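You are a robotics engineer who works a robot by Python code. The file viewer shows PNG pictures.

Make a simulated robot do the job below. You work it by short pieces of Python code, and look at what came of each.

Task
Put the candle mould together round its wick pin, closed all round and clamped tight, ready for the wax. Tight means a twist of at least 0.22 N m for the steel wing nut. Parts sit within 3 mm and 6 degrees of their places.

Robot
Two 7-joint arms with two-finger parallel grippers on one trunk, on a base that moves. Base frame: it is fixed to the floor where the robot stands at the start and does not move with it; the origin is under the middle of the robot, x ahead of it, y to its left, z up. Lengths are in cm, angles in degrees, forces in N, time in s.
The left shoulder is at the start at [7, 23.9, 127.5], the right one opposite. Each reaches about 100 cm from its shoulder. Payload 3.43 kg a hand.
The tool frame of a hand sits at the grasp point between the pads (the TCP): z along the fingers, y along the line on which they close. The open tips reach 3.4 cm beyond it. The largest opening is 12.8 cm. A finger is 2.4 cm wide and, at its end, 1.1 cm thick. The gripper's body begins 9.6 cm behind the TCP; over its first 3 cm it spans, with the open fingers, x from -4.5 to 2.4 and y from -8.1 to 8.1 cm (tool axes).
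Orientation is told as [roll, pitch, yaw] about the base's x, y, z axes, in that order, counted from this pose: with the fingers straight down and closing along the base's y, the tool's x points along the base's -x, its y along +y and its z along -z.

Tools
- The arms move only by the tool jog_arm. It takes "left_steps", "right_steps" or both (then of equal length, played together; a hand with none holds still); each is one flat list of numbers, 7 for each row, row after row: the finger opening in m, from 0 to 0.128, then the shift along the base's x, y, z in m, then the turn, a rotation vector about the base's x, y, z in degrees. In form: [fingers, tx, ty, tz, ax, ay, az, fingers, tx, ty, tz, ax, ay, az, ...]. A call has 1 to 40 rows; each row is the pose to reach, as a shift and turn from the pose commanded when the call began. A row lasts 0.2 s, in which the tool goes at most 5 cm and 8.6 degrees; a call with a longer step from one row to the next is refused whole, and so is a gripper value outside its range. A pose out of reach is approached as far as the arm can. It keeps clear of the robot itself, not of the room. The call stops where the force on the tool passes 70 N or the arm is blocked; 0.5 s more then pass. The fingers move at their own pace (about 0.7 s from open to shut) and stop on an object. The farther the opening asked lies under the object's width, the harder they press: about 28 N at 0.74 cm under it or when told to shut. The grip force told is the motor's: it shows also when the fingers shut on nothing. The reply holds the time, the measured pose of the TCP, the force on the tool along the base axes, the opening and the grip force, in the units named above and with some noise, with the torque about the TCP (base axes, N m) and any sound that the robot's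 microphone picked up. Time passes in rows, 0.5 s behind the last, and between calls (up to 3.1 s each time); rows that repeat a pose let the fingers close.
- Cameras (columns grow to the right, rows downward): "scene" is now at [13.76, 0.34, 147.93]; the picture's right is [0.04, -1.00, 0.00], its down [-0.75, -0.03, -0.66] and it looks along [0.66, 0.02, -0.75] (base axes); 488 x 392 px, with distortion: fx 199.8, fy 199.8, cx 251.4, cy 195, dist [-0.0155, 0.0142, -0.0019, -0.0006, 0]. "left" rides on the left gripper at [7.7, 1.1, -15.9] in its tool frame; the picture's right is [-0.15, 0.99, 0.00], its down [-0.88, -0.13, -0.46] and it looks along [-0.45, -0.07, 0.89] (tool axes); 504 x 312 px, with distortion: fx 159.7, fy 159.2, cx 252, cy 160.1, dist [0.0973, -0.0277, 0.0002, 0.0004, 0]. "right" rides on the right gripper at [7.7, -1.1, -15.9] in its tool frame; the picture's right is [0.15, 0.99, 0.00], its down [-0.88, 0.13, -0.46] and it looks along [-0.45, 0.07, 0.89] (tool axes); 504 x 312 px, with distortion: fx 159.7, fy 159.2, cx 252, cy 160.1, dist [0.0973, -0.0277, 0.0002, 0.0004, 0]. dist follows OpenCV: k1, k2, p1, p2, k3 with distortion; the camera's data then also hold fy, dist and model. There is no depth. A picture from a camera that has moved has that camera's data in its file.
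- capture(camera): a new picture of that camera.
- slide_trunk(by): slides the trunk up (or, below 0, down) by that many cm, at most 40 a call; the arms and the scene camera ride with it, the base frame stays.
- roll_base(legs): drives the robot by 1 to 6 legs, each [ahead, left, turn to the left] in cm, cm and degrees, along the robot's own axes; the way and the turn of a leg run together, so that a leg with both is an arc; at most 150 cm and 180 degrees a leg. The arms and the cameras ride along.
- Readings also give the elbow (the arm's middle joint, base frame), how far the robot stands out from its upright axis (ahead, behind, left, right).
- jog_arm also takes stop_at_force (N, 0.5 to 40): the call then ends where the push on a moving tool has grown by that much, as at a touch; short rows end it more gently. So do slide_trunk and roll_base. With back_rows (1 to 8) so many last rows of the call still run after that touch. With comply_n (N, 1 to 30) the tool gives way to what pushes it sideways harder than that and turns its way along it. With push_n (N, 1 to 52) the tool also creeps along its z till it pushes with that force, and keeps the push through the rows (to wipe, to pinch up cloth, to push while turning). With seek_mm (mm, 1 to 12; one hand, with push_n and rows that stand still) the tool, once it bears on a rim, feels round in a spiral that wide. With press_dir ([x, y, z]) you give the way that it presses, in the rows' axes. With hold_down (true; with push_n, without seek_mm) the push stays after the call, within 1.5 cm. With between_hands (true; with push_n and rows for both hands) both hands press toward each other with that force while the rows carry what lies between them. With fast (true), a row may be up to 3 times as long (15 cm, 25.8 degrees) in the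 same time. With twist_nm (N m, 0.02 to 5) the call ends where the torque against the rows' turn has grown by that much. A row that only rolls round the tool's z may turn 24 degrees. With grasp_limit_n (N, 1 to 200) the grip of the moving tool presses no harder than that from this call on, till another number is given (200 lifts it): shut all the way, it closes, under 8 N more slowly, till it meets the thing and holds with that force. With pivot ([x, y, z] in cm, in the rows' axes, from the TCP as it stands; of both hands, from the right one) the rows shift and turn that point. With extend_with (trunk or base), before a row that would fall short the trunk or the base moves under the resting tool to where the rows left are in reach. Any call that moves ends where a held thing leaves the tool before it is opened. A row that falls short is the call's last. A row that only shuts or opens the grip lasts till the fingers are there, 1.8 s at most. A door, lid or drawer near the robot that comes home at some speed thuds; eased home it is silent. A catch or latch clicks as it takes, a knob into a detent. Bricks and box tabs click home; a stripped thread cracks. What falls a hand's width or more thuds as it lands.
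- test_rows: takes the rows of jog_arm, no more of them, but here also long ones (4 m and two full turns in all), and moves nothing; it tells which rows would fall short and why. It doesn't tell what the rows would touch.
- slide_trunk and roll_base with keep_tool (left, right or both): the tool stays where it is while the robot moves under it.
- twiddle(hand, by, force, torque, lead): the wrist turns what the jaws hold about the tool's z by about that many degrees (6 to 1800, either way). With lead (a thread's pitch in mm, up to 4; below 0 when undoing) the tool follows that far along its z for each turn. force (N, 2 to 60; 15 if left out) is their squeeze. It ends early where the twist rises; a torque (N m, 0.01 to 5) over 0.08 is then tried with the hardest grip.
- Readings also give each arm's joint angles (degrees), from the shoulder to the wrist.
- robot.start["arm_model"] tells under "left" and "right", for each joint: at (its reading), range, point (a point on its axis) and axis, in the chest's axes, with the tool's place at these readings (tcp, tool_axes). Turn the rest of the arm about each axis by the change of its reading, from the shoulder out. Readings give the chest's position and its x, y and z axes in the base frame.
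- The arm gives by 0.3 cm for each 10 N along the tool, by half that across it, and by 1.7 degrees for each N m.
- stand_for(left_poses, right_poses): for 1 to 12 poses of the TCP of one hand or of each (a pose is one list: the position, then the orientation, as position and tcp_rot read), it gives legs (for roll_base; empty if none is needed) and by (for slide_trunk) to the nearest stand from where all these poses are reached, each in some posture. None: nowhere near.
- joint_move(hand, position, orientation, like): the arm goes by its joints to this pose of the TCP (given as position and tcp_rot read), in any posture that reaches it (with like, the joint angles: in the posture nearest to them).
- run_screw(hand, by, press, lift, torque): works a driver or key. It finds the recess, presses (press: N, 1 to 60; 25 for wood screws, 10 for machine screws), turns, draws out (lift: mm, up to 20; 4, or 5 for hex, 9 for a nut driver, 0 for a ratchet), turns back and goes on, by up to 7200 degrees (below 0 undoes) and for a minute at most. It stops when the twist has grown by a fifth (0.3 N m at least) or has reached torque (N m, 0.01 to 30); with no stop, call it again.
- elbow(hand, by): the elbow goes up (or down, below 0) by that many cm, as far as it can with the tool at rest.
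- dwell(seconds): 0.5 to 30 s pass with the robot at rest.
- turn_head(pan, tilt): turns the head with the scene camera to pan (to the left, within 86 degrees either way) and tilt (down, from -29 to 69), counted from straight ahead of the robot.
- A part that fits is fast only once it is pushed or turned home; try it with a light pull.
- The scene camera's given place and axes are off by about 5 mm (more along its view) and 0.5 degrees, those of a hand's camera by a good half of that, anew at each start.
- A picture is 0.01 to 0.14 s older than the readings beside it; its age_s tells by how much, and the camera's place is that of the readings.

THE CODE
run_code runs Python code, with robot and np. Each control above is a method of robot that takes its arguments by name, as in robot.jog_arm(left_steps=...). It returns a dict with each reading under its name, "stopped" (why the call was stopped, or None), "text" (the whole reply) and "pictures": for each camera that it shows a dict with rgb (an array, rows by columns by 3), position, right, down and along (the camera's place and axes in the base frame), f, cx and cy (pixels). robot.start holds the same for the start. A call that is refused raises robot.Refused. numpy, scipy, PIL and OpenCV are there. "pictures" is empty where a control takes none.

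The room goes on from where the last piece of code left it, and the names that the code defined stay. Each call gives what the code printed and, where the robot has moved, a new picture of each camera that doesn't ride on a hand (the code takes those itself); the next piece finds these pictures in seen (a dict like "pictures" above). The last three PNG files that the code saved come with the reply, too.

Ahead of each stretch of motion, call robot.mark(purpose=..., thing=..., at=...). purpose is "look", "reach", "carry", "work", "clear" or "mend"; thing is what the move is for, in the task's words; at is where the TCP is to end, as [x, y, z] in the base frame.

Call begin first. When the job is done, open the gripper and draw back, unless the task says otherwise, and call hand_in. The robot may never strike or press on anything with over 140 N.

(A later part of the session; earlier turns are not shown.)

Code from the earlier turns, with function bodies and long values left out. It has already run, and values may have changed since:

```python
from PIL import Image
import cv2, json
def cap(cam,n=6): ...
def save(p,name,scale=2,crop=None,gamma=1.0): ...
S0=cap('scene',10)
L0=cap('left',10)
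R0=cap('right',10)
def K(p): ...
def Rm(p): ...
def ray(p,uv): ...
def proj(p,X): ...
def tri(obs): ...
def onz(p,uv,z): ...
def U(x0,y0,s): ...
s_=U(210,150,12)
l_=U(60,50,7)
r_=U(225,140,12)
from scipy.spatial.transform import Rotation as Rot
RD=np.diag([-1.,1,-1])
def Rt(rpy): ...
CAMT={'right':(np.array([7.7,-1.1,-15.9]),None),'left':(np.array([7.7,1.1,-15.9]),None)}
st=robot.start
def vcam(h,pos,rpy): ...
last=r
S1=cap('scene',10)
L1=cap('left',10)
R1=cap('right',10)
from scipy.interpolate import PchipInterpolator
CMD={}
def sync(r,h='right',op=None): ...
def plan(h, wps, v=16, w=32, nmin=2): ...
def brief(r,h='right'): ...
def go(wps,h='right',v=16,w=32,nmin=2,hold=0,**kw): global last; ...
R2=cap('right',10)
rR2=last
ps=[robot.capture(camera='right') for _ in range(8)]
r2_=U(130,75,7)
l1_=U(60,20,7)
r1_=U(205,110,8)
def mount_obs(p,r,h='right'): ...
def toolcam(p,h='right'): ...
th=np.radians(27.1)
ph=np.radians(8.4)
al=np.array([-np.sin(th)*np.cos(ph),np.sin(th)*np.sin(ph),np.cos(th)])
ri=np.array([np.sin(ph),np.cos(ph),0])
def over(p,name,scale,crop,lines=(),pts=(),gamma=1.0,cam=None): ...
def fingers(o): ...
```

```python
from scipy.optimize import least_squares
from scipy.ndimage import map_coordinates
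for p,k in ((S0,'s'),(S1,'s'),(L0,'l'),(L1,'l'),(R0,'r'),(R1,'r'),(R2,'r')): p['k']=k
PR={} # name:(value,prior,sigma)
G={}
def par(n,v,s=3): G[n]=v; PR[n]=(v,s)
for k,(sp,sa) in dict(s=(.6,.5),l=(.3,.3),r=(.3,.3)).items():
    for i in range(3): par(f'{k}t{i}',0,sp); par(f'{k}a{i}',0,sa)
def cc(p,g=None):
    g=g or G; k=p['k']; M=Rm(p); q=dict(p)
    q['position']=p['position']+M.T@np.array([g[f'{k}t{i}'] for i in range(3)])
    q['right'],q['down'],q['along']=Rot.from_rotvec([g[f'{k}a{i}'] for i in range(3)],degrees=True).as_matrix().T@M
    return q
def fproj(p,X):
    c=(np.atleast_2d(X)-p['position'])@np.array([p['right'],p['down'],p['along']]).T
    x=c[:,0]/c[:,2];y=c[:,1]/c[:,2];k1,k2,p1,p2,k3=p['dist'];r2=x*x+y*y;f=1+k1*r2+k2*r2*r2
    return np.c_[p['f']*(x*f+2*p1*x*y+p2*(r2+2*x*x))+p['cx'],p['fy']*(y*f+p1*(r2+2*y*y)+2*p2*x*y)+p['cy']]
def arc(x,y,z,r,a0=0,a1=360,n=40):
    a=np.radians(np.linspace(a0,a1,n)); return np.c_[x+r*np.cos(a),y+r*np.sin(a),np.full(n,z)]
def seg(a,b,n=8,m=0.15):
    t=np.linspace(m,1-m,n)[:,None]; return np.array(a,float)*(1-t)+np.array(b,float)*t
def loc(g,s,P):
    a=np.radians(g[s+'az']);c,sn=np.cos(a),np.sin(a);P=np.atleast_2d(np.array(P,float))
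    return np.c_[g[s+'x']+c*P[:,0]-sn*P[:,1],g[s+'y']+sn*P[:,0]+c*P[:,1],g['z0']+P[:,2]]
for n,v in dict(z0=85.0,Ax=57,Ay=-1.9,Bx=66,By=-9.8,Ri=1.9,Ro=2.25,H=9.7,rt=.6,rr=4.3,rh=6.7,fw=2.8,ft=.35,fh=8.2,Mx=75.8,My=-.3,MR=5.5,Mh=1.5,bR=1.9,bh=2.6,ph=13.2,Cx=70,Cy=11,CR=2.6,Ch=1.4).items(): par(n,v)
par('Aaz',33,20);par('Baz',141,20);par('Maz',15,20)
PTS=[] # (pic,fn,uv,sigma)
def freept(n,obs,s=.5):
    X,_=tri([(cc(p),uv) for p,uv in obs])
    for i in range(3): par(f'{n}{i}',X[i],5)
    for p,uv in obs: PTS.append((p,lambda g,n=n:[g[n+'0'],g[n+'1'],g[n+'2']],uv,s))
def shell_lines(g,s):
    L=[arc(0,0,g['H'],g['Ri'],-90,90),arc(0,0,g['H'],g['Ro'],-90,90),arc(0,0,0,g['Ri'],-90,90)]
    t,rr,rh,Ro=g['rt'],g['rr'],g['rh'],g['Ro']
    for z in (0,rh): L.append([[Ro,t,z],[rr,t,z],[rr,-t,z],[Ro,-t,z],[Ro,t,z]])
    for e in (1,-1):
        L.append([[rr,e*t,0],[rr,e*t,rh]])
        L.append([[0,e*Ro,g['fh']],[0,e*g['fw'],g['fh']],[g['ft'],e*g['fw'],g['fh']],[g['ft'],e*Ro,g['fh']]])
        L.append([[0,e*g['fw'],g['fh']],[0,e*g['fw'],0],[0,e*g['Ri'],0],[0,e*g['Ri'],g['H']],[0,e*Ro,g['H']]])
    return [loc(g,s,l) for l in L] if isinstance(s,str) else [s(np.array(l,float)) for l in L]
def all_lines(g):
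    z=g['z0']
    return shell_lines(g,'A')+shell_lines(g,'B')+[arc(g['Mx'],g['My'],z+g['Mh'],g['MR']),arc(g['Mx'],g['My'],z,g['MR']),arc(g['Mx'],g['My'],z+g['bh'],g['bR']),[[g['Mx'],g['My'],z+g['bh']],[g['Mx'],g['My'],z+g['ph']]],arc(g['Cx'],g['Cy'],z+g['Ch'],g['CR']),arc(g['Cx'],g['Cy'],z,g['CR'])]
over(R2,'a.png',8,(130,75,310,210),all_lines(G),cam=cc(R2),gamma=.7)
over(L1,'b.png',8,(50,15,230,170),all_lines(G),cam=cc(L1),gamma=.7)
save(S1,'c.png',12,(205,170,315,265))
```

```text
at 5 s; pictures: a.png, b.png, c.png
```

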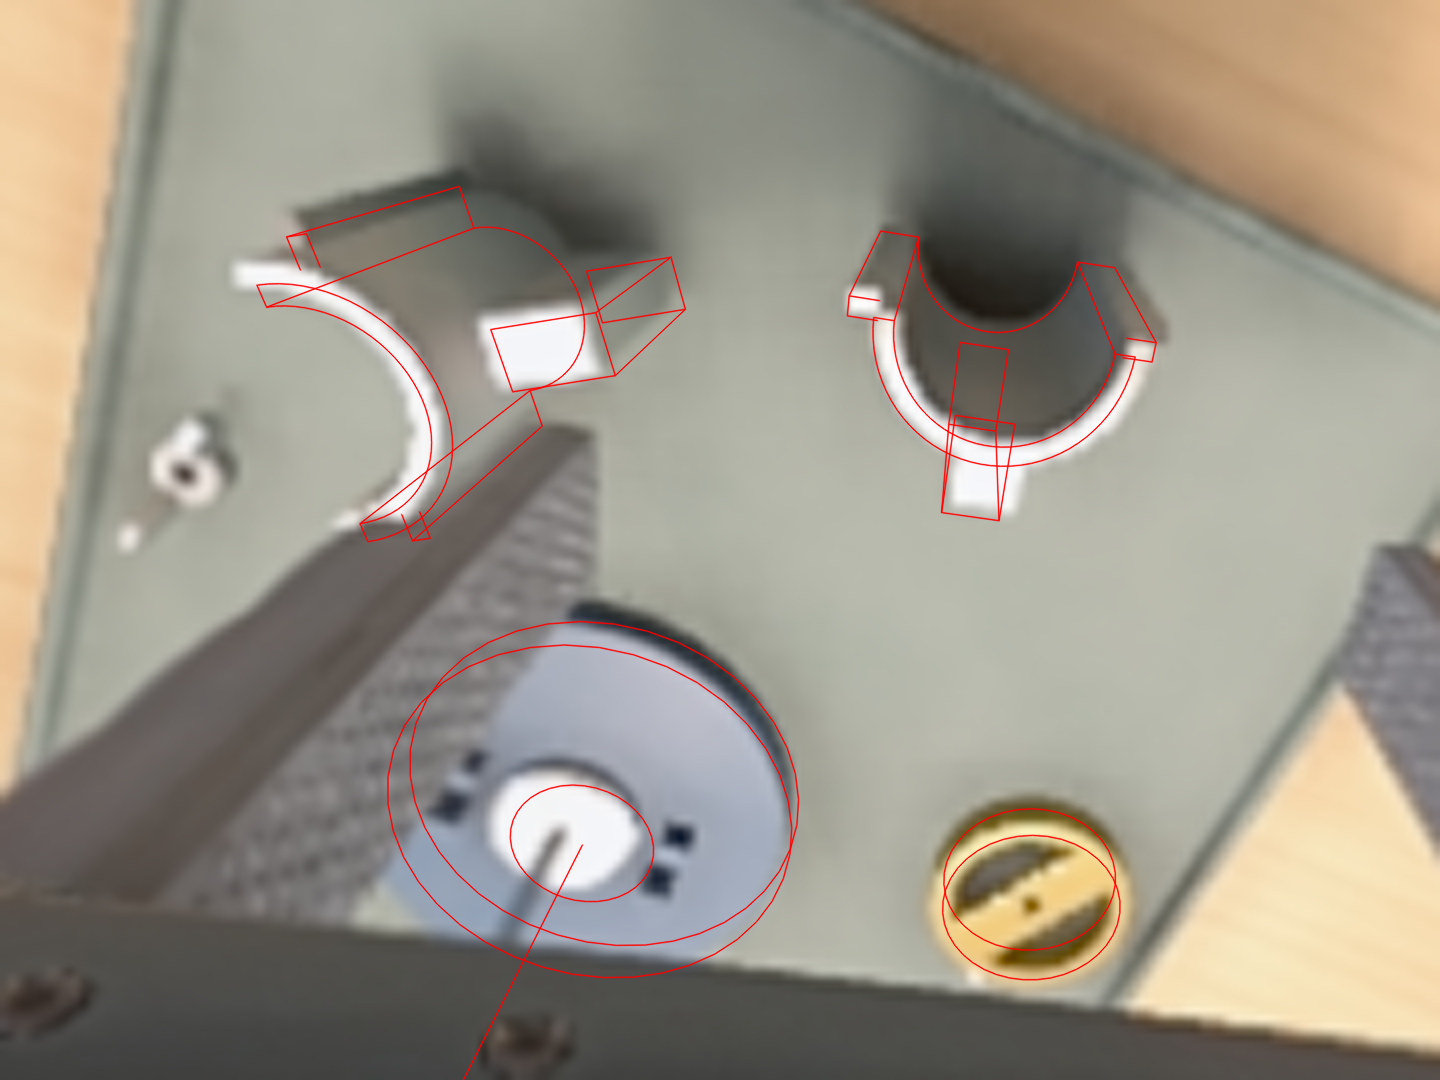

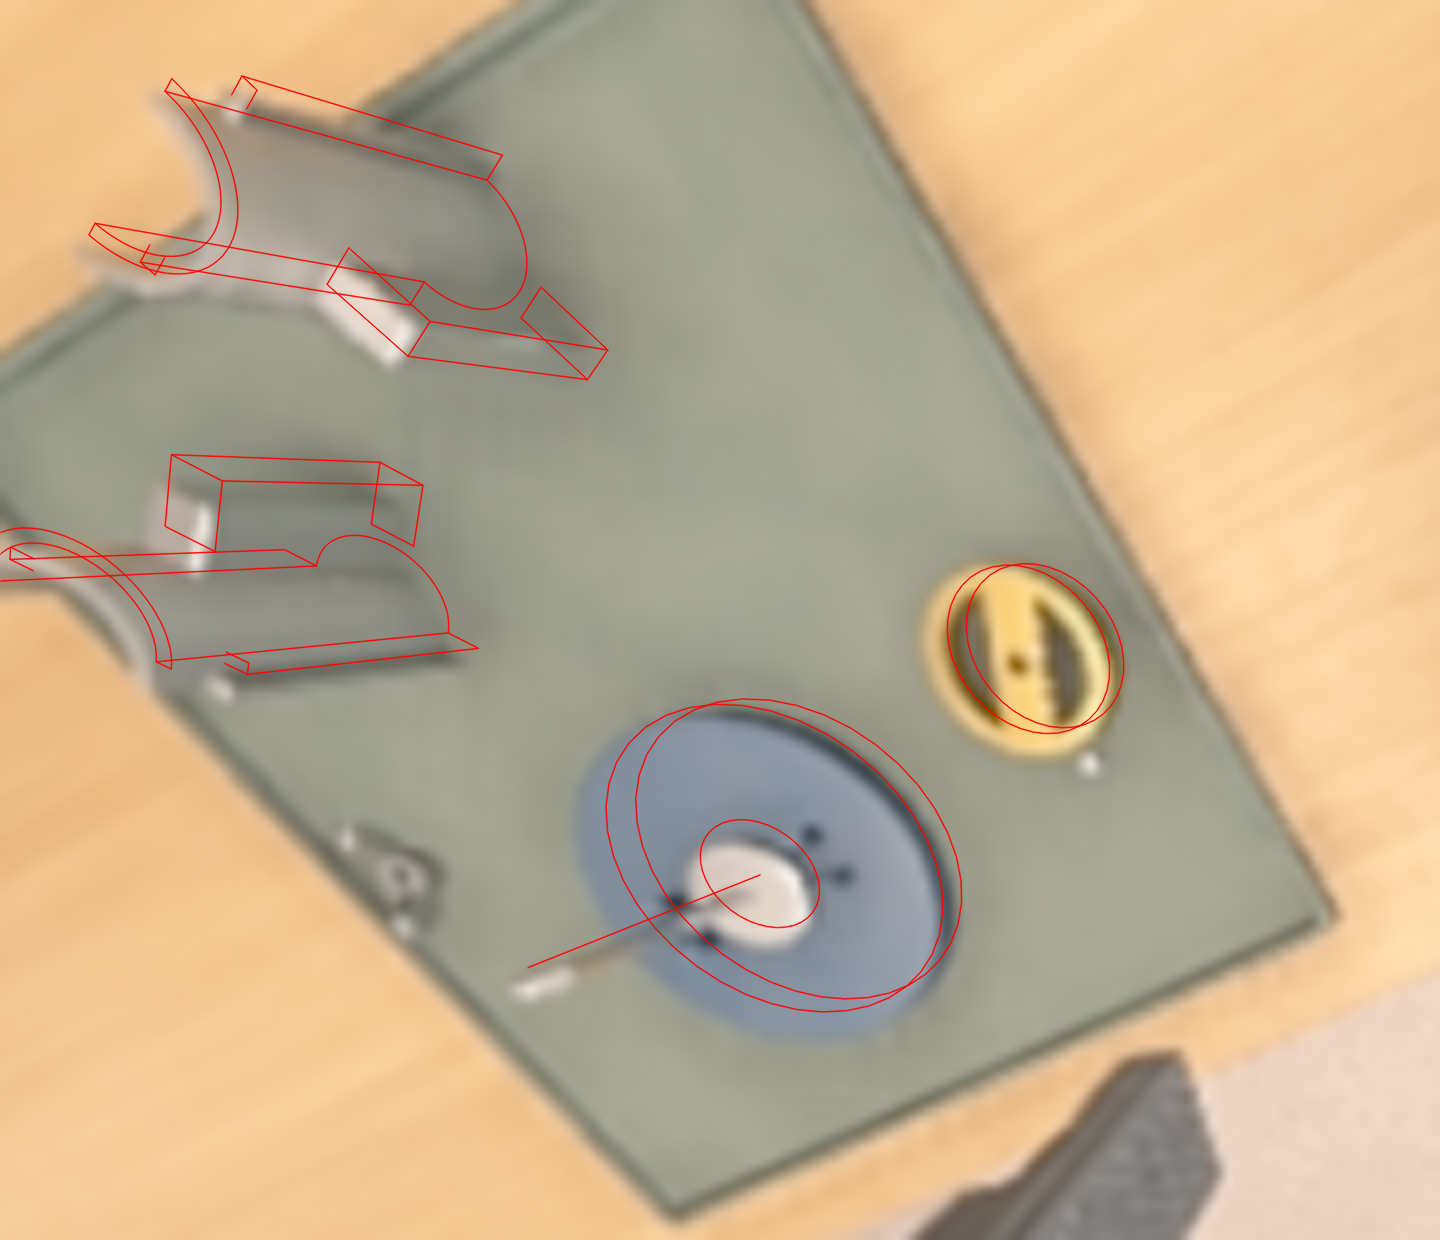

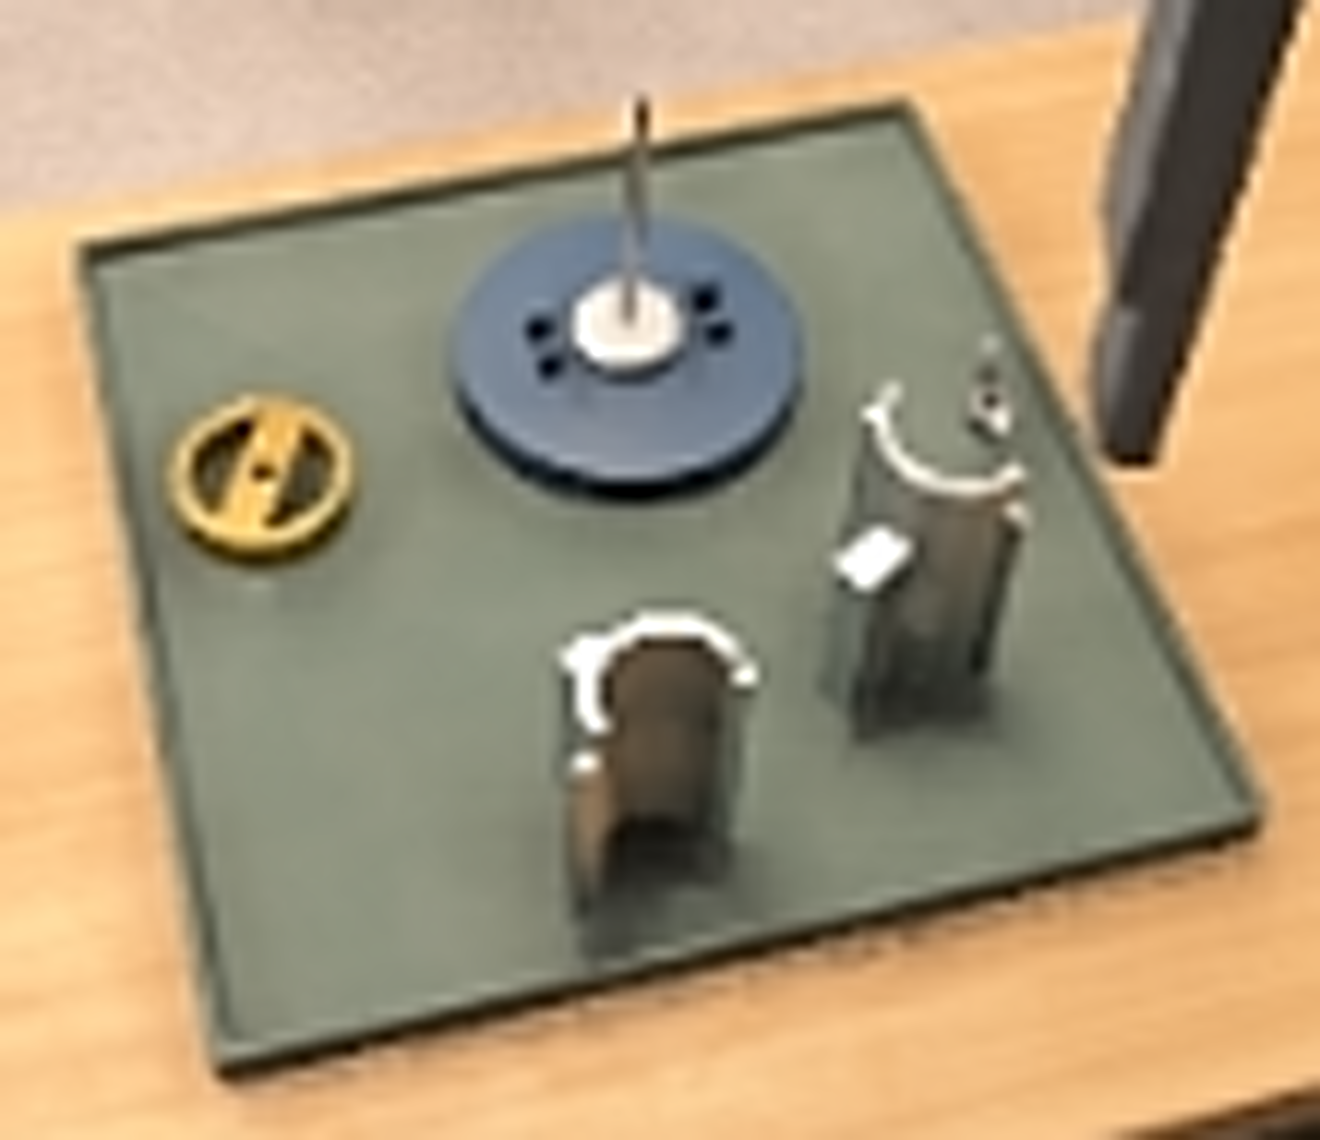

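```python
a2=U(130,75,8); lb=U(50,15,8); s1=U(205,170,12); b2=U(228,90,20); m2=U(175,145,20); c2=U(238,168,24); f8=U(165,110,8)
PTS=[]; CUR=[]
def pt(fn,obs,s=.5):
    for p,uv in obs: PTS.append((p,fn,uv,s))
def oncurve(fn,p,uvs,s=.4): CUR.append((p,fn,np.array(uvs,float),s))
freept('t_nl',[(S0,s_(200,985)),(S1,s1(218,1065)),(L0,l_(700,42)),(R0,r_(1245,112)),(R1,r1_(1105,68)),(R2,f8(1275,85))],.7)
freept('t_nr',[(S0,s_(1155,775)),(S1,s1(1265,812)),(L0,l_(35,410)),(R0,r_(100,255)),(R1,r1_(250,185))],.7)
freept('t_fl',[(S0,s_(65,295)),(S1,s1(73,243)),(L0,l_(1145,762)),(L1,lb(1335,918))],.7)
freept('t_fr',[(S0,s_(835,168)),(S1,s1(908,96)),(L1,lb(675,1222))],.7)
freept('speck',[(L0,l_(962,650)),(L1,lb(1089,764)),(R2,c2(335,700))],.5)
freept('N',[(L0,l_(412,738)),(L1,lb(401,876)),(R1,r1_(373,537)),(R2,a2(185,473)),(S1,s1(990,400))],.4)
pt(lambda g:[g['Cx'],g['Cy'],g['z0']+g['Ch']],[(S0,s_(238,486)),(S1,s1(262,472)),(L0,l_(907,583)),(L1,lb(1018,664)),(R0,r_(1065,710)),(R2,c2(502,484))],.3)
pt(lambda g:[g['Mx'],g['My'],g['z0']+g['bh']],[(S0,s_(574,355)),(S1,s1(629,320)),(L0,l_(688,753)),(L1,lb(748,895)),(R1,r1_(643,627)),(R2,m2(503,675))],.4)
pt(lambda g:[g['Mx'],g['My'],g['z0']+g['ph']],[(S0,s_(582,128)),(S1,s1(641,95)),(L0,l_(539,880)),(L1,lb(518,992))],.5)
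rib=lambda s:(lambda g:loc(g,s,[(g['Ro']+g['rr'])/2,0,g['rh']])[0])
pt(rib('B'),[(S0,s_(797,540)),(S1,s1(874,557)),(L0,l_(275,527)),(L1,lb(180,529)),(R0,r_(510,573)),(R1,r1_(557,402)),(R2,a2(540,349))],.4)
pt(rib('A'),[(L0,l_(434,383)),(L1,lb(366,315))],.4)
pt(lambda g:loc(g,'A',[g['rr'],-g['rt'],g['rh']])[0],[(R2,b2(420,958))])
pt(lambda g:loc(g,'A',[g['rr'],g['rt'],g['rh']])[0],[(R2,b2(578,980))])
for e,rr_,uv in ((1,'rr',(580,307)),(-1,'rr',(598,374)),(1,'Ro',(481,320)),(-1,'Ro',(502,388))):
    pt(lambda g,e=e,k=rr_:loc(g,'B',[g[k],e*g['rt'],g['rh']])[0],[(R2,a2(*uv))])
pt(lambda g:loc(g,'B',[g['rr'],g['rt'],0])[0],[(R2,a2(658,245))],.8)
pt(lambda g:loc(g,'B',[g['rr'],-g['rt'],0])[0],[(R2,a2(673,300))],.8)
fl=lambda s,e:(lambda g:loc(g,s,[g['ft']/2,e*(g['fw']+g['Ro'])/2,g['fh']])[0])
pt(fl('A',1),[(S0,s_(533,705)),(S1,s1(584,762)),(L0,l_(342,255)),(L1,lb(234,108)),(R0,r_(918,385)),(R1,r1_(865,237))])
pt(fl('A',-1),[(R0,r_(712,465)),(R1,r1_(712,304)),(R2,b2(200,450))])
pt(fl('B',1),[(S1,s1(1018,512)),(R0,r_(360,608)),(R1,r1_(447,424)),(R2,a2(290,231))])
pt(fl('B',-1),[(L0,l_(304,645)),(L1,lb(220,688))])
pt(lambda g:loc(g,'A',[0,-g['fw'],0])[0],[(R2,b2(255,255))],.8)
pt(lambda g:loc(g,'A',[g['ft']/2,-g['fw'],g['fh']])[0],[(R2,b2(158,445))],.5)
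pt(lambda g:loc(g,'A',[g['ft']/2,g['fw'],g['fh']])[0],[(R2,b2(960,545))],.5)
pt(lambda g:loc(g,'B',[g['ft'],g['fw'],0])[0],[(R2,a2(460,168))],.8)
pt(lambda g:loc(g,'B',[g['ft'],-g['fw'],0])[0],[(L1,lb(462,663)),(L0,l_(470,578))],.8)
re=lambda s,e:(lambda g:loc(g,s,[0,e*(g['Ri']+g['Ro'])/2,g['H']])[0])
pt(re('A',-1),[(R2,b2(255,480)),(R1,r1_(733,313)),(S1,s1(748,682))]); pt(re('A',1),[(R2,b2(895,558)),(S1,s1(600,730)),(L0,l_(283,260))])
pt(re('B',1),[(R2,a2(236,274)),(R1,r1_(448,452)),(S1,s1(1022,468))]); pt(re('B',-1),[(R2,a2(335,525)),(R1,r1_(527,537)),(S1,s1(895,385))],.8)
rim=lambda s:(lambda g:loc(g,s,arc(0,0,g['H'],(g['Ri']+g['Ro'])/2,-100,100,60)))
oncurve(rim('A'),R2,[b2(*u) for u in [(265,580),(295,675),(355,750),(430,800),(580,830),(700,812),(785,765),(850,680),(885,600)]],.3)
oncurve(rim('B'),R2,[a2(*u) for u in [(280,273),(330,293),(375,326),(410,372),(427,425),(420,475),(398,505)]],.3)
oncurve(rim('A'),R0,[r_(*u) for u in [(765,515),(820,530),(880,512),(915,470)]]); oncurve(rim('B'),R1,[r1_(*u) for u in [(490,440),(530,455),(552,490)]])
oncurve(rim('A'),S1,[s1(*u) for u in [(590,690),(640,628),(680,625),(725,645)]]);oncurve(rim('B'),S1,[s1(*u) for u in [(885,440),(915,475),(965,488)]])
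oncurve(rim('A'),L0,[l_(*u) for u in [(318,300),(333,345),(290,385),(245,375)]])
oncurve(lambda g:loc(g,'A',arc(0,0,0,g['Ri'],-100,100,60)),R2,[b2(*u) for u in [(365,380),(430,465),(540,505),(650,475),(720,400)]],.5)
oncurve(lambda g:loc(g,'A',arc(0,0,g['H'],g['Ri'],-100,100,60)),R2,[b2(*u) for u in [(292,540),(335,680),(570,797),(755,750),(845,625)]],.5)
Mtop=lambda g:arc(g['Mx'],g['My'],g['z0']+g['Mh'],g['MR'],n=120); Mbot=lambda g:arc(g['Mx'],g['My'],g['z0'],g['MR'],n=120)
btop=lambda g:arc(g['Mx'],g['My'],g['z0']+g['bh'],g['bR'],n=80); bbot=lambda g:arc(g['Mx'],g['My'],g['z0']+g['Mh'],g['bR'],n=80)
Ctop=lambda g:arc(g['Cx'],g['Cy'],g['z0']+g['Ch'],g['CR'],n=80); Cbot=lambda g:arc(g['Cx'],g['Cy'],g['z0'],g['CR'],n=80)
oncurve(Mtop,R2,[m2(*u) for u in [(540,158),(700,195),(850,275),(980,420),(1055,600),(1020,800),(880,960)]])
oncurve(Mbot,R2,[m2(*u) for u in [(600,100),(750,150),(900,240),(1020,380)]])
oncurve(Mtop,R1,[r1_(*u) for u in [(640,500),(720,520),(778,605),(740,685),(640,720),(545,690),(508,610),(560,527)]]); oncurve(Mbot,R1,[r1_(640,484),r1_(700,497)])
oncurve(Mtop,L1,[lb(*u) for u in [(575,830),(620,735),(720,718),(850,770),(940,900),(900,1020),(800,1040),(680,995)]])
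oncurve(Mtop,S1,[s1(*u) for u in [(450,350),(520,243),(640,213),(760,255),(806,345),(750,440),(630,478),(510,442)]]); oncurve(Mbot,S1,[s1(630,500)])
oncurve(btop,R2,[m2(*u) for u in [(325,660),(380,555),(490,522),(620,565),(698,685),(650,785),(520,828),(380,770)]])
oncurve(bbot,R2,[m2(*u) for u in [(420,500),(520,490),(620,525)]])
oncurve(Ctop,R2,[c2(*u) for u in [(190,480),(290,300),(500,225),(700,300),(812,480),(720,665),(500,740),(270,650)]])
oncurve(Cbot,R2,[c2(*u) for u in [(320,225),(500,155),(680,220)]])
oncurve(Ctop,R0,[r_(*u) for u in [(962,710),(1065,630),(1170,710),(1060,790)]]);oncurve(Cbot,R0,[r_(1055,600)])
# fingers, in the tool frame
par('fW',1.15,.08); par('fZ',3.4,.05); par('fO',0,.03)
def fingerobs(p,o,f,tips,backs):
    t=toolcam(p); t['k']='r'
    for s,(fr,bk),bl in zip((-1,1),tips,backs):
        if fr: pt(lambda g,s=s:[g['fW'],s*(o/2+g['fO']),g['fZ']],[(t,f(*fr))],.6)
        if bk: pt(lambda g,s=s:[-g['fW'],s*(o/2+g['fO']),g['fZ']],[(t,f(*bk))],.5)
        if bl: oncurve(lambda g,s=s:seg([-g['fW'],s*(o/2+g['fO']),4],[-g['fW'],s*(o/2+g['fO']),-8],30,0),t,[f(*u) for u in bl],.4)
fingerobs(R1,12.78,f8,[((293,153),(293,288)),((1118,268),(1079,392))],[[(200,415),(115,525),(35,632)],[(1150,510),(1230,645),(1300,765)]])
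fingerobs(R2,12.05,f8,[((317,156),(318,290)),((1094,265),(1056,390))],[[(225,415),(100,603)],[(1130,520),(1200,640),(1272,770)]])
def cdist(C,uv):
    a=C[:-1];d=C[1:]-a;w=uv[:,None]-a[None];t=np.clip((w*d).sum(2)/(d*d).sum(1),0,1);e=w-t[...,None]*d;n=np.linalg.norm(e,axis=2);i=n.argmin(1);j=np.arange(len(uv))
    return n[j,i]*np.sign(d[i,0]*e[j,i,1]-d[i,1]*e[j,i,0])
def fit(show=None):
    global SD
    names=list(G)
    def res(x):
        g=dict(zip(names,x));cs={};o=[]
        def C(p):
            if id(p) not in cs: cs[id(p)]=cc(p,g)
            return cs[id(p)]
        for p,fn,uv,s in PTS:o.append((fproj(C(p),np.array(fn(g),float))[0]-uv)/s)
        for p,fn,uv,s in CUR:o.append(cdist(fproj(C(p),np.array(fn(g),float)),uv)/s)
        o.append([(g[n]-PR[n][0])/PR[n][1] for n in names]);return np.concatenate(o)
    s=least_squares(res,[float(G[n]) for n in names],loss='soft_l1',f_scale=1.5,max_nfev=25)
    G.update(zip(names,s.x)); SD=dict(zip(names,np.sqrt(np.diag(np.linalg.inv(s.jac.T@s.jac)))))
    print('rms',np.sqrt((s.fun**2).mean()).round(2),'max',abs(s.fun).max().round(1))
    print(', '.join(f'{n}={G[n]:.2f}±{SD[n]:.2f}' for n in names if (show is None and not n.startswith('t_')) or (show and n.startswith(show))))
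fit()
over(R2,'a.png',8,(130,75,310,210),all_lines(G),cam=cc(R2),gamma=.7)
over(L1,'b.png',8,(50,15,230,170),all_lines(G),cam=cc(L1),gamma=.7)
```

```text
rms 0.59 max 4.3
st0=0.04±0.30, sa0=-0.28±0.23, st1=-0.27±0.30, sa1=0.32±0.23, st2=-0.82±0.29, sa2=-0.12±0.21, lt0=0.31±0.19, la0=0.11±0.18, lt1=-0.26±0.20, la1=0.25±0.20, lt2=-0.10±0.19, la2=0.15±0.17, rt0=-0.23±0.03, ra0=-0.20±0.10, rt1=0.06±0.05, ra1=0.39±0.08, rt2=0.32±0.12, ra2=-0.11±0.10, z0=84.91±0.19, Ax=56.99±0.05, Ay=-1.81±0.04, Bx=66.21±0.07, By=-9.98±0.05, Ri=1.95±0.03, Ro=2.40±0.03, H=9.80±0.10, rt=0.64±0.03, rr=4.25±0.04, rh=6.76±0.10, fw=2.83±0.04, ft=0.41±0.07, fh=8.18±0.11, Mx=76.22±0.08, My=-0.65±0.06, MR=5.95±0.03, Mh=1.34±0.09, bR=1.96±0.03, bh=2.19±0.10, ph=12.77±0.14, Cx=70.07±0.08, Cy=11.14±0.07, CR=3.01±0.04, Ch=1.44±0.10, Aaz=34.42±0.47, Baz=138.70±0.49, Maz=15.00±20.00, speck0=73.56±0.12, speck1=12.06±0.11, speck2=85.57±0.24, N0=74.24±0.11, N1=-12.91±0.09, N2=85.83±0.21, fW=1.10±0.02, fZ=3.40±0.05, fO=0.02±0.03
at 5 s; pictures: a.png, b.png
```

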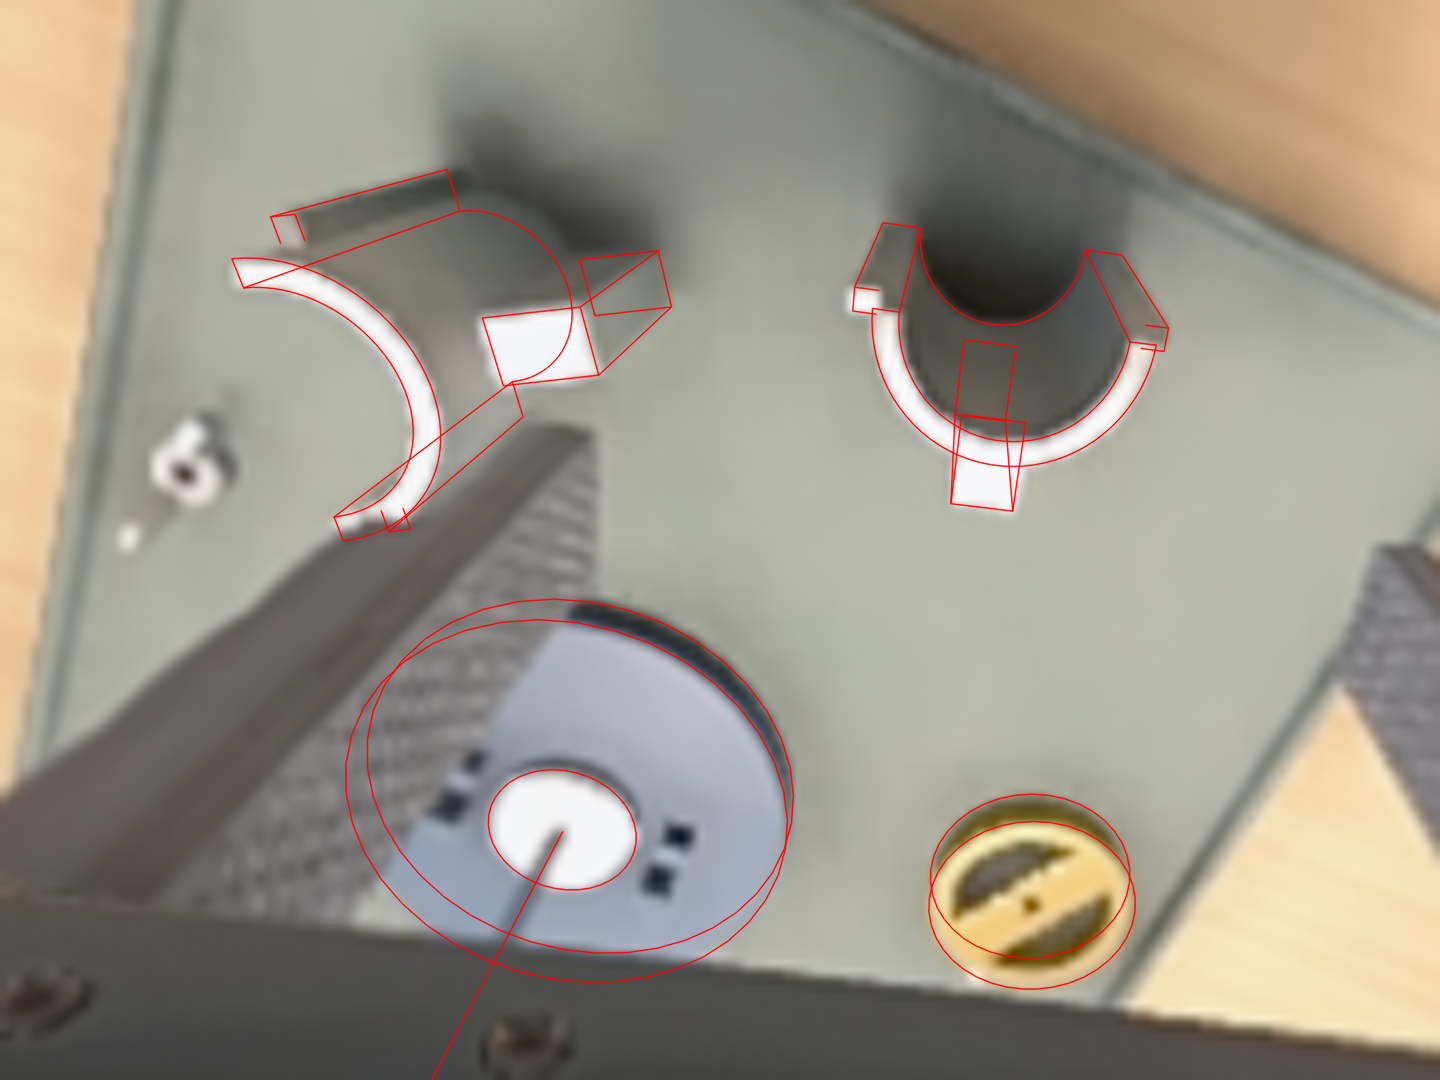

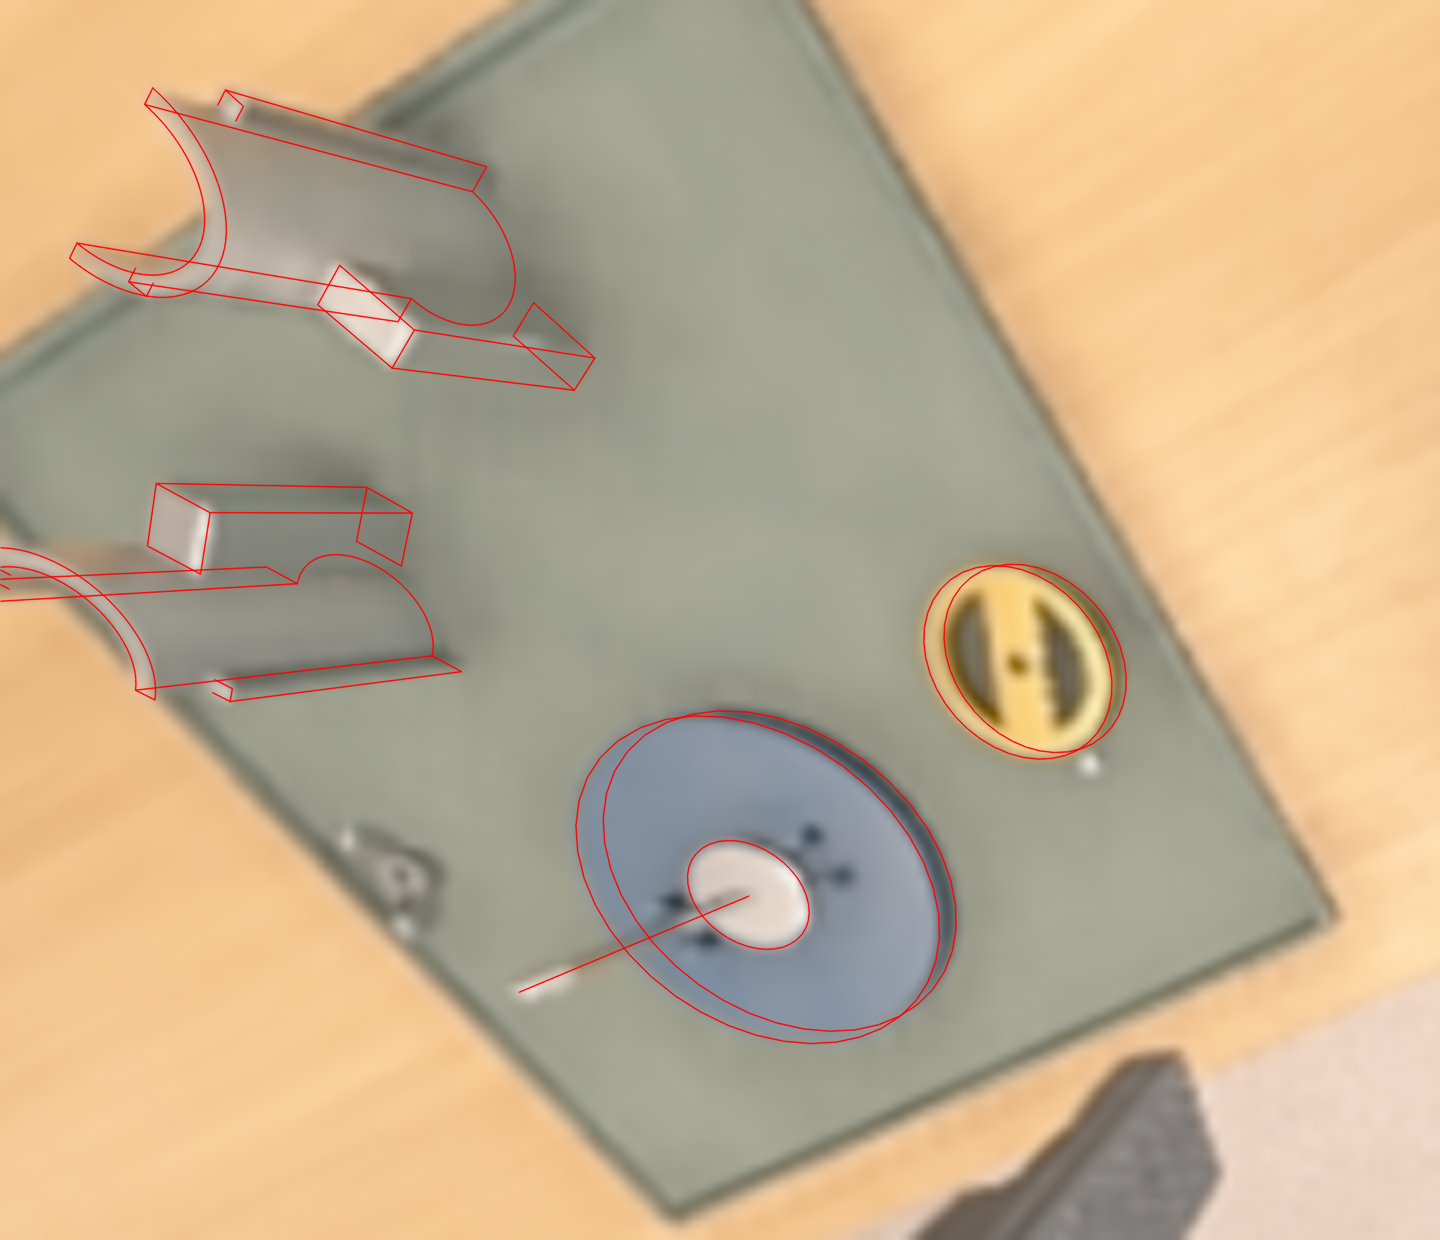

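```python
zb=G['z0']+G['Mh']
def inM(X,az=16):
    a=np.radians(az);d=np.array(X[:2])-[G['Mx'],G['My']];return np.array([d@[np.cos(a),np.sin(a)],d@[-np.sin(a),np.cos(a)]]).round(2)
for nm,p,uvs in [('S0',S0,[s_(*u) for u in [(495,362),(503,393),(645,335),(655,365)]]),('S1',S1,[s1(*u) for u in [(541,329),(550,367),(706,298),(718,332)]]),('R1',R1,[r1_(*u) for u in [(709,628),(707,598),(576,641),(573,612)]]),('R2',R2,[m2(*u) for u in [(745,800),(797,688),(228,617),(288,500)]]),('L1',L1,[lb(*u) for u in [(842,876),(812,834),(708,939),(674,902)]])]:
    print(nm,[inM(onz(cc(p),u,zb+.4)) for u in uvs])
def tcp_of(p):
    R=Rm(p).T@CAMT['right'][1]; return p['position']-R@CAMT['right'][0], Rot.from_matrix(R@RD).as_euler('xyz',degrees=True)
for p in (R0,R1,R2): print(tcp_of(p))
print(np.degrees(np.arctan2(G['t_nl1']-G['t_nr1'],G['t_nl0']-G['t_nr0']))-90,[G[n] for n in G if n.startswith('t_')])
```

```text
S0 [array([0.8 , 2.82]), array([-0.82,  2.93]), array([ 0.85, -2.93]), array([-0.75, -2.84])]
S1 [array([0.81, 2.86]), array([-0.88,  2.96]), array([ 0.81, -2.98]), array([-0.76, -2.94])]
R1 [array([0.78, 2.93]), array([-0.86,  2.87]), array([ 0.77, -2.95]), array([-0.84, -2.98])]
R2 [array([0.8 , 2.88]), array([-0.88,  2.89]), array([ 0.83, -2.95]), array([-0.88, -2.79])]
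L1 [array([0.7 , 3.11]), array([-0.88,  3.18]), array([ 0.69, -2.72]), array([-0.84, -2.81])]
(array([ 41.11800414, -16.19502879, 117.54797272]), array([-0.05976486,  0.0063794 ,  0.01158855]))
(array([ 51.23437565, -16.26752503, 117.41715318]), array([-0.03745438,  0.23998082, -0.05352102]))
(array([ 59.61212902,  -0.17120644, 100.97843335]), array([-0.06019021,  0.15212709, 33.04329588]))
16.21188291079409 [np.float64(50.474614056356586), np.float64(10.157896845246452), np.float64(85.20947654448157), np.float64(59.203140342171665), np.float64(-19.862646922150866), np.float64(85.4383912856653), np.float64(80.28303472792469), np.float64(19.09153160297087), np.float64(85.63038382872053), np.float64(89.3243513387187), np.float64(-11.04046343123885), np.float64(85.22860136572555)]
at 5 s; pictures: none, as the robot has not moved
```

```python
def rcap(n=8):
    p=cap('right',n); p['k']='r'; p['tcp'],p['rpy']=tcp_of(p); return p
def resync():
    p=rcap(1); CMD['right']['p']=p['tcp'].copy(); y=CMD['right']['rpy'][2]; r=p['rpy'].copy(); r[2]+=360*np.round((y-r[2])/360); CMD['right']['rpy']=r
    print('actual',p['tcp'].round(2),r.round(2))
resync()
gA=loc(G,'A',[3.75,0,5.3])[0]; print(gA)
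robot.mark(purpose='reach',thing='first half of the candle mould',at=gA.round(1).tolist())
go([([gA[0],gA[1],98.5],[0,0,G['Aaz']],6.0),(gA,None,3.6)],v=8)
resync()
R3=rcap()
over(R3,'a.png',6,(140,20,370,215),all_lines(G),cam=cc(R3),gamma=.7); save(R3,'r.png',3)
```

```text
actual [ 59.61  -0.17 100.98] [-0.06  0.15 33.04]
[60.08454304  0.30734491 90.20998533]
t 7.2 stop: None | position=[60.06, 0.32, 90.24] tcp_rot=[-0.1, -0.3, 34.4] wrist_force=[0.0, 0.6, 0.3] moment=[0.0, 0.01, -0.03] opening=3.56 grasp_force=0.1
    right joints allow a turn about the tool's z of: [300.0, -50.0]
actual [60.05  0.35 90.2 ] [-0.11 -0.15 34.45]
at 7 s; pictures: scene, a.png, r.png
```

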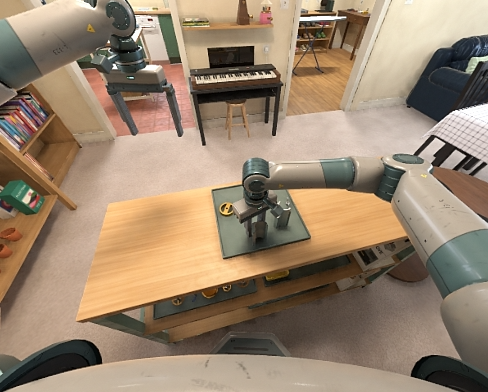

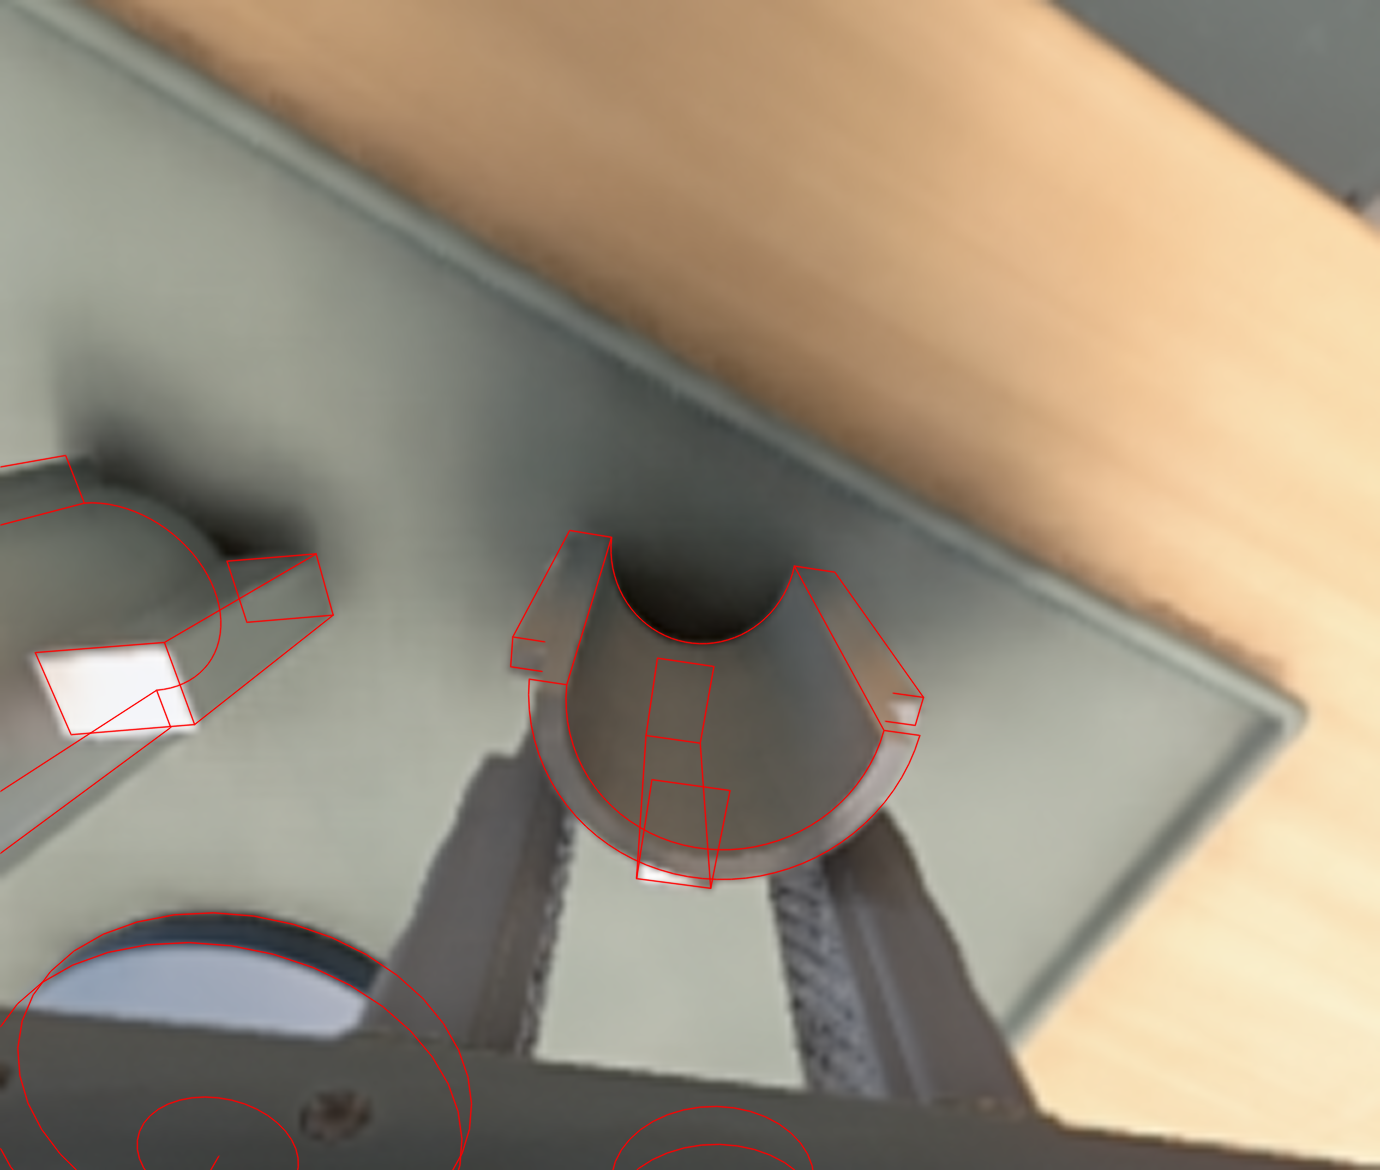

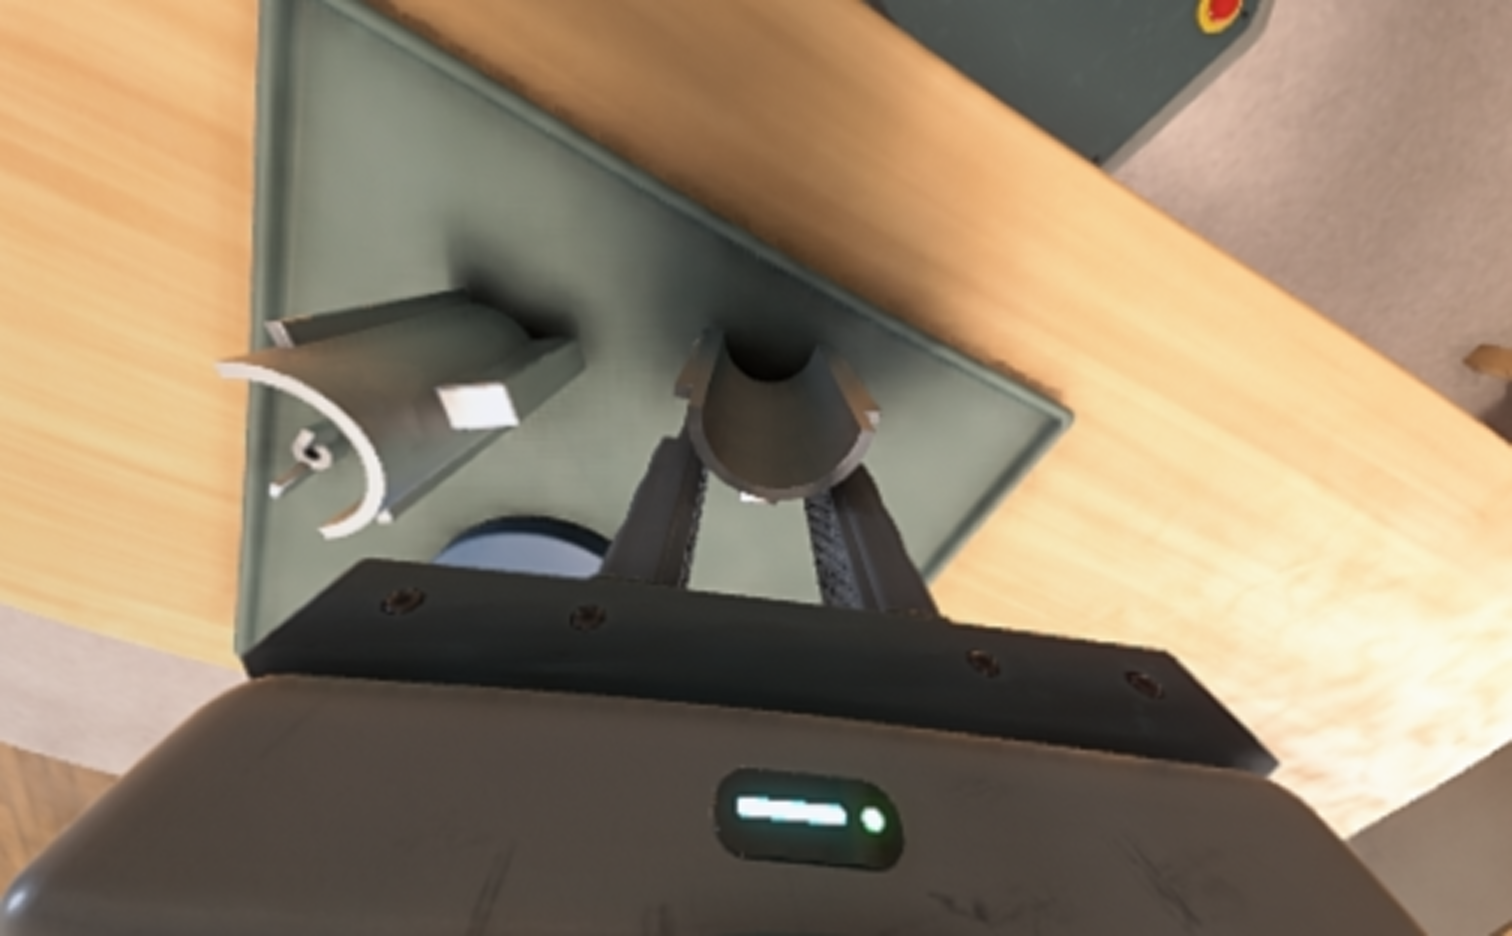

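```python
def grip(o,**kw):
    global last
    last=robot.jog_arm(right_steps=[o/100,0,0,0,0,0,0],**kw); CMD['right']['o']=o; brief(last); return last
r=grip(0)
R4=rcap()
over(R4,'a.png',10,(200,85,320,205),all_lines(G),cam=cc(R4),gamma=.7)
if 0.8<r['right_opening']<1.5:
    G['Maz']=16.2; u=np.array([np.cos(np.radians(16.2)),np.sin(np.radians(16.2)),0])
    tA=np.array([G['Mx'],G['My'],94.0])+3.85*u
    resync()
    robot.mark(purpose='carry',thing='first half of the candle mould',at=[round(tA[0],1),round(tA[1],1),91.5])
    c=CMD['right']['p']
    go([(c+[0,0,3],None,None),([66,0.4,102.5],[0,0,27],None),([73,0.4,104.8],[0,0,20],None),([tA[0]-.6,tA[1],104.2],[0,0,16.2],None),([tA[0],tA[1],101],None,None),(tA,None,None)],v=13)
    resync()
    R5=rcap()
    over(R5,'b.png',10,(200,65,320,185),all_lines(G),cam=cc(R5),gamma=.7); save(R5,'c.png',14,(215,80,305,170),gamma=.7)
```

```text
t 7.7 stop: None | position=[60.07, 0.34, 90.23] tcp_rot=[-0.1, -0.2, 34.4] wrist_force=[-0.7, -0.4, 0.3] moment=[0.01, -0.05, -0.05] opening=1.33 grasp_force=27.9
    left_mean force: [-0.11, 0.08, -0.12]
    right_mean force: [0.13, 0.25, 0.12]
    right joints allow a turn about the tool's z of: [300.0, -50.0]
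actual [60.07  0.36 90.18] [-0.09 -0.07 34.47]
t 11.6 stop: None | position=[80.02, 0.44, 94.01] tcp_rot=[0.1, -0.3, 16.2] wrist_force=[0.0, 0.1, -1.5] moment=[0.0, -0.04, 0.01] opening=1.33 grasp_force=28.1
    right joints allow a turn about the tool's z of: [330.0, -30.0]
actual [80.04  0.36 94.09] [-0.03 -0.33 16.2 ]
at 12 s; pictures: scene, a.png, b.png, c.png
```

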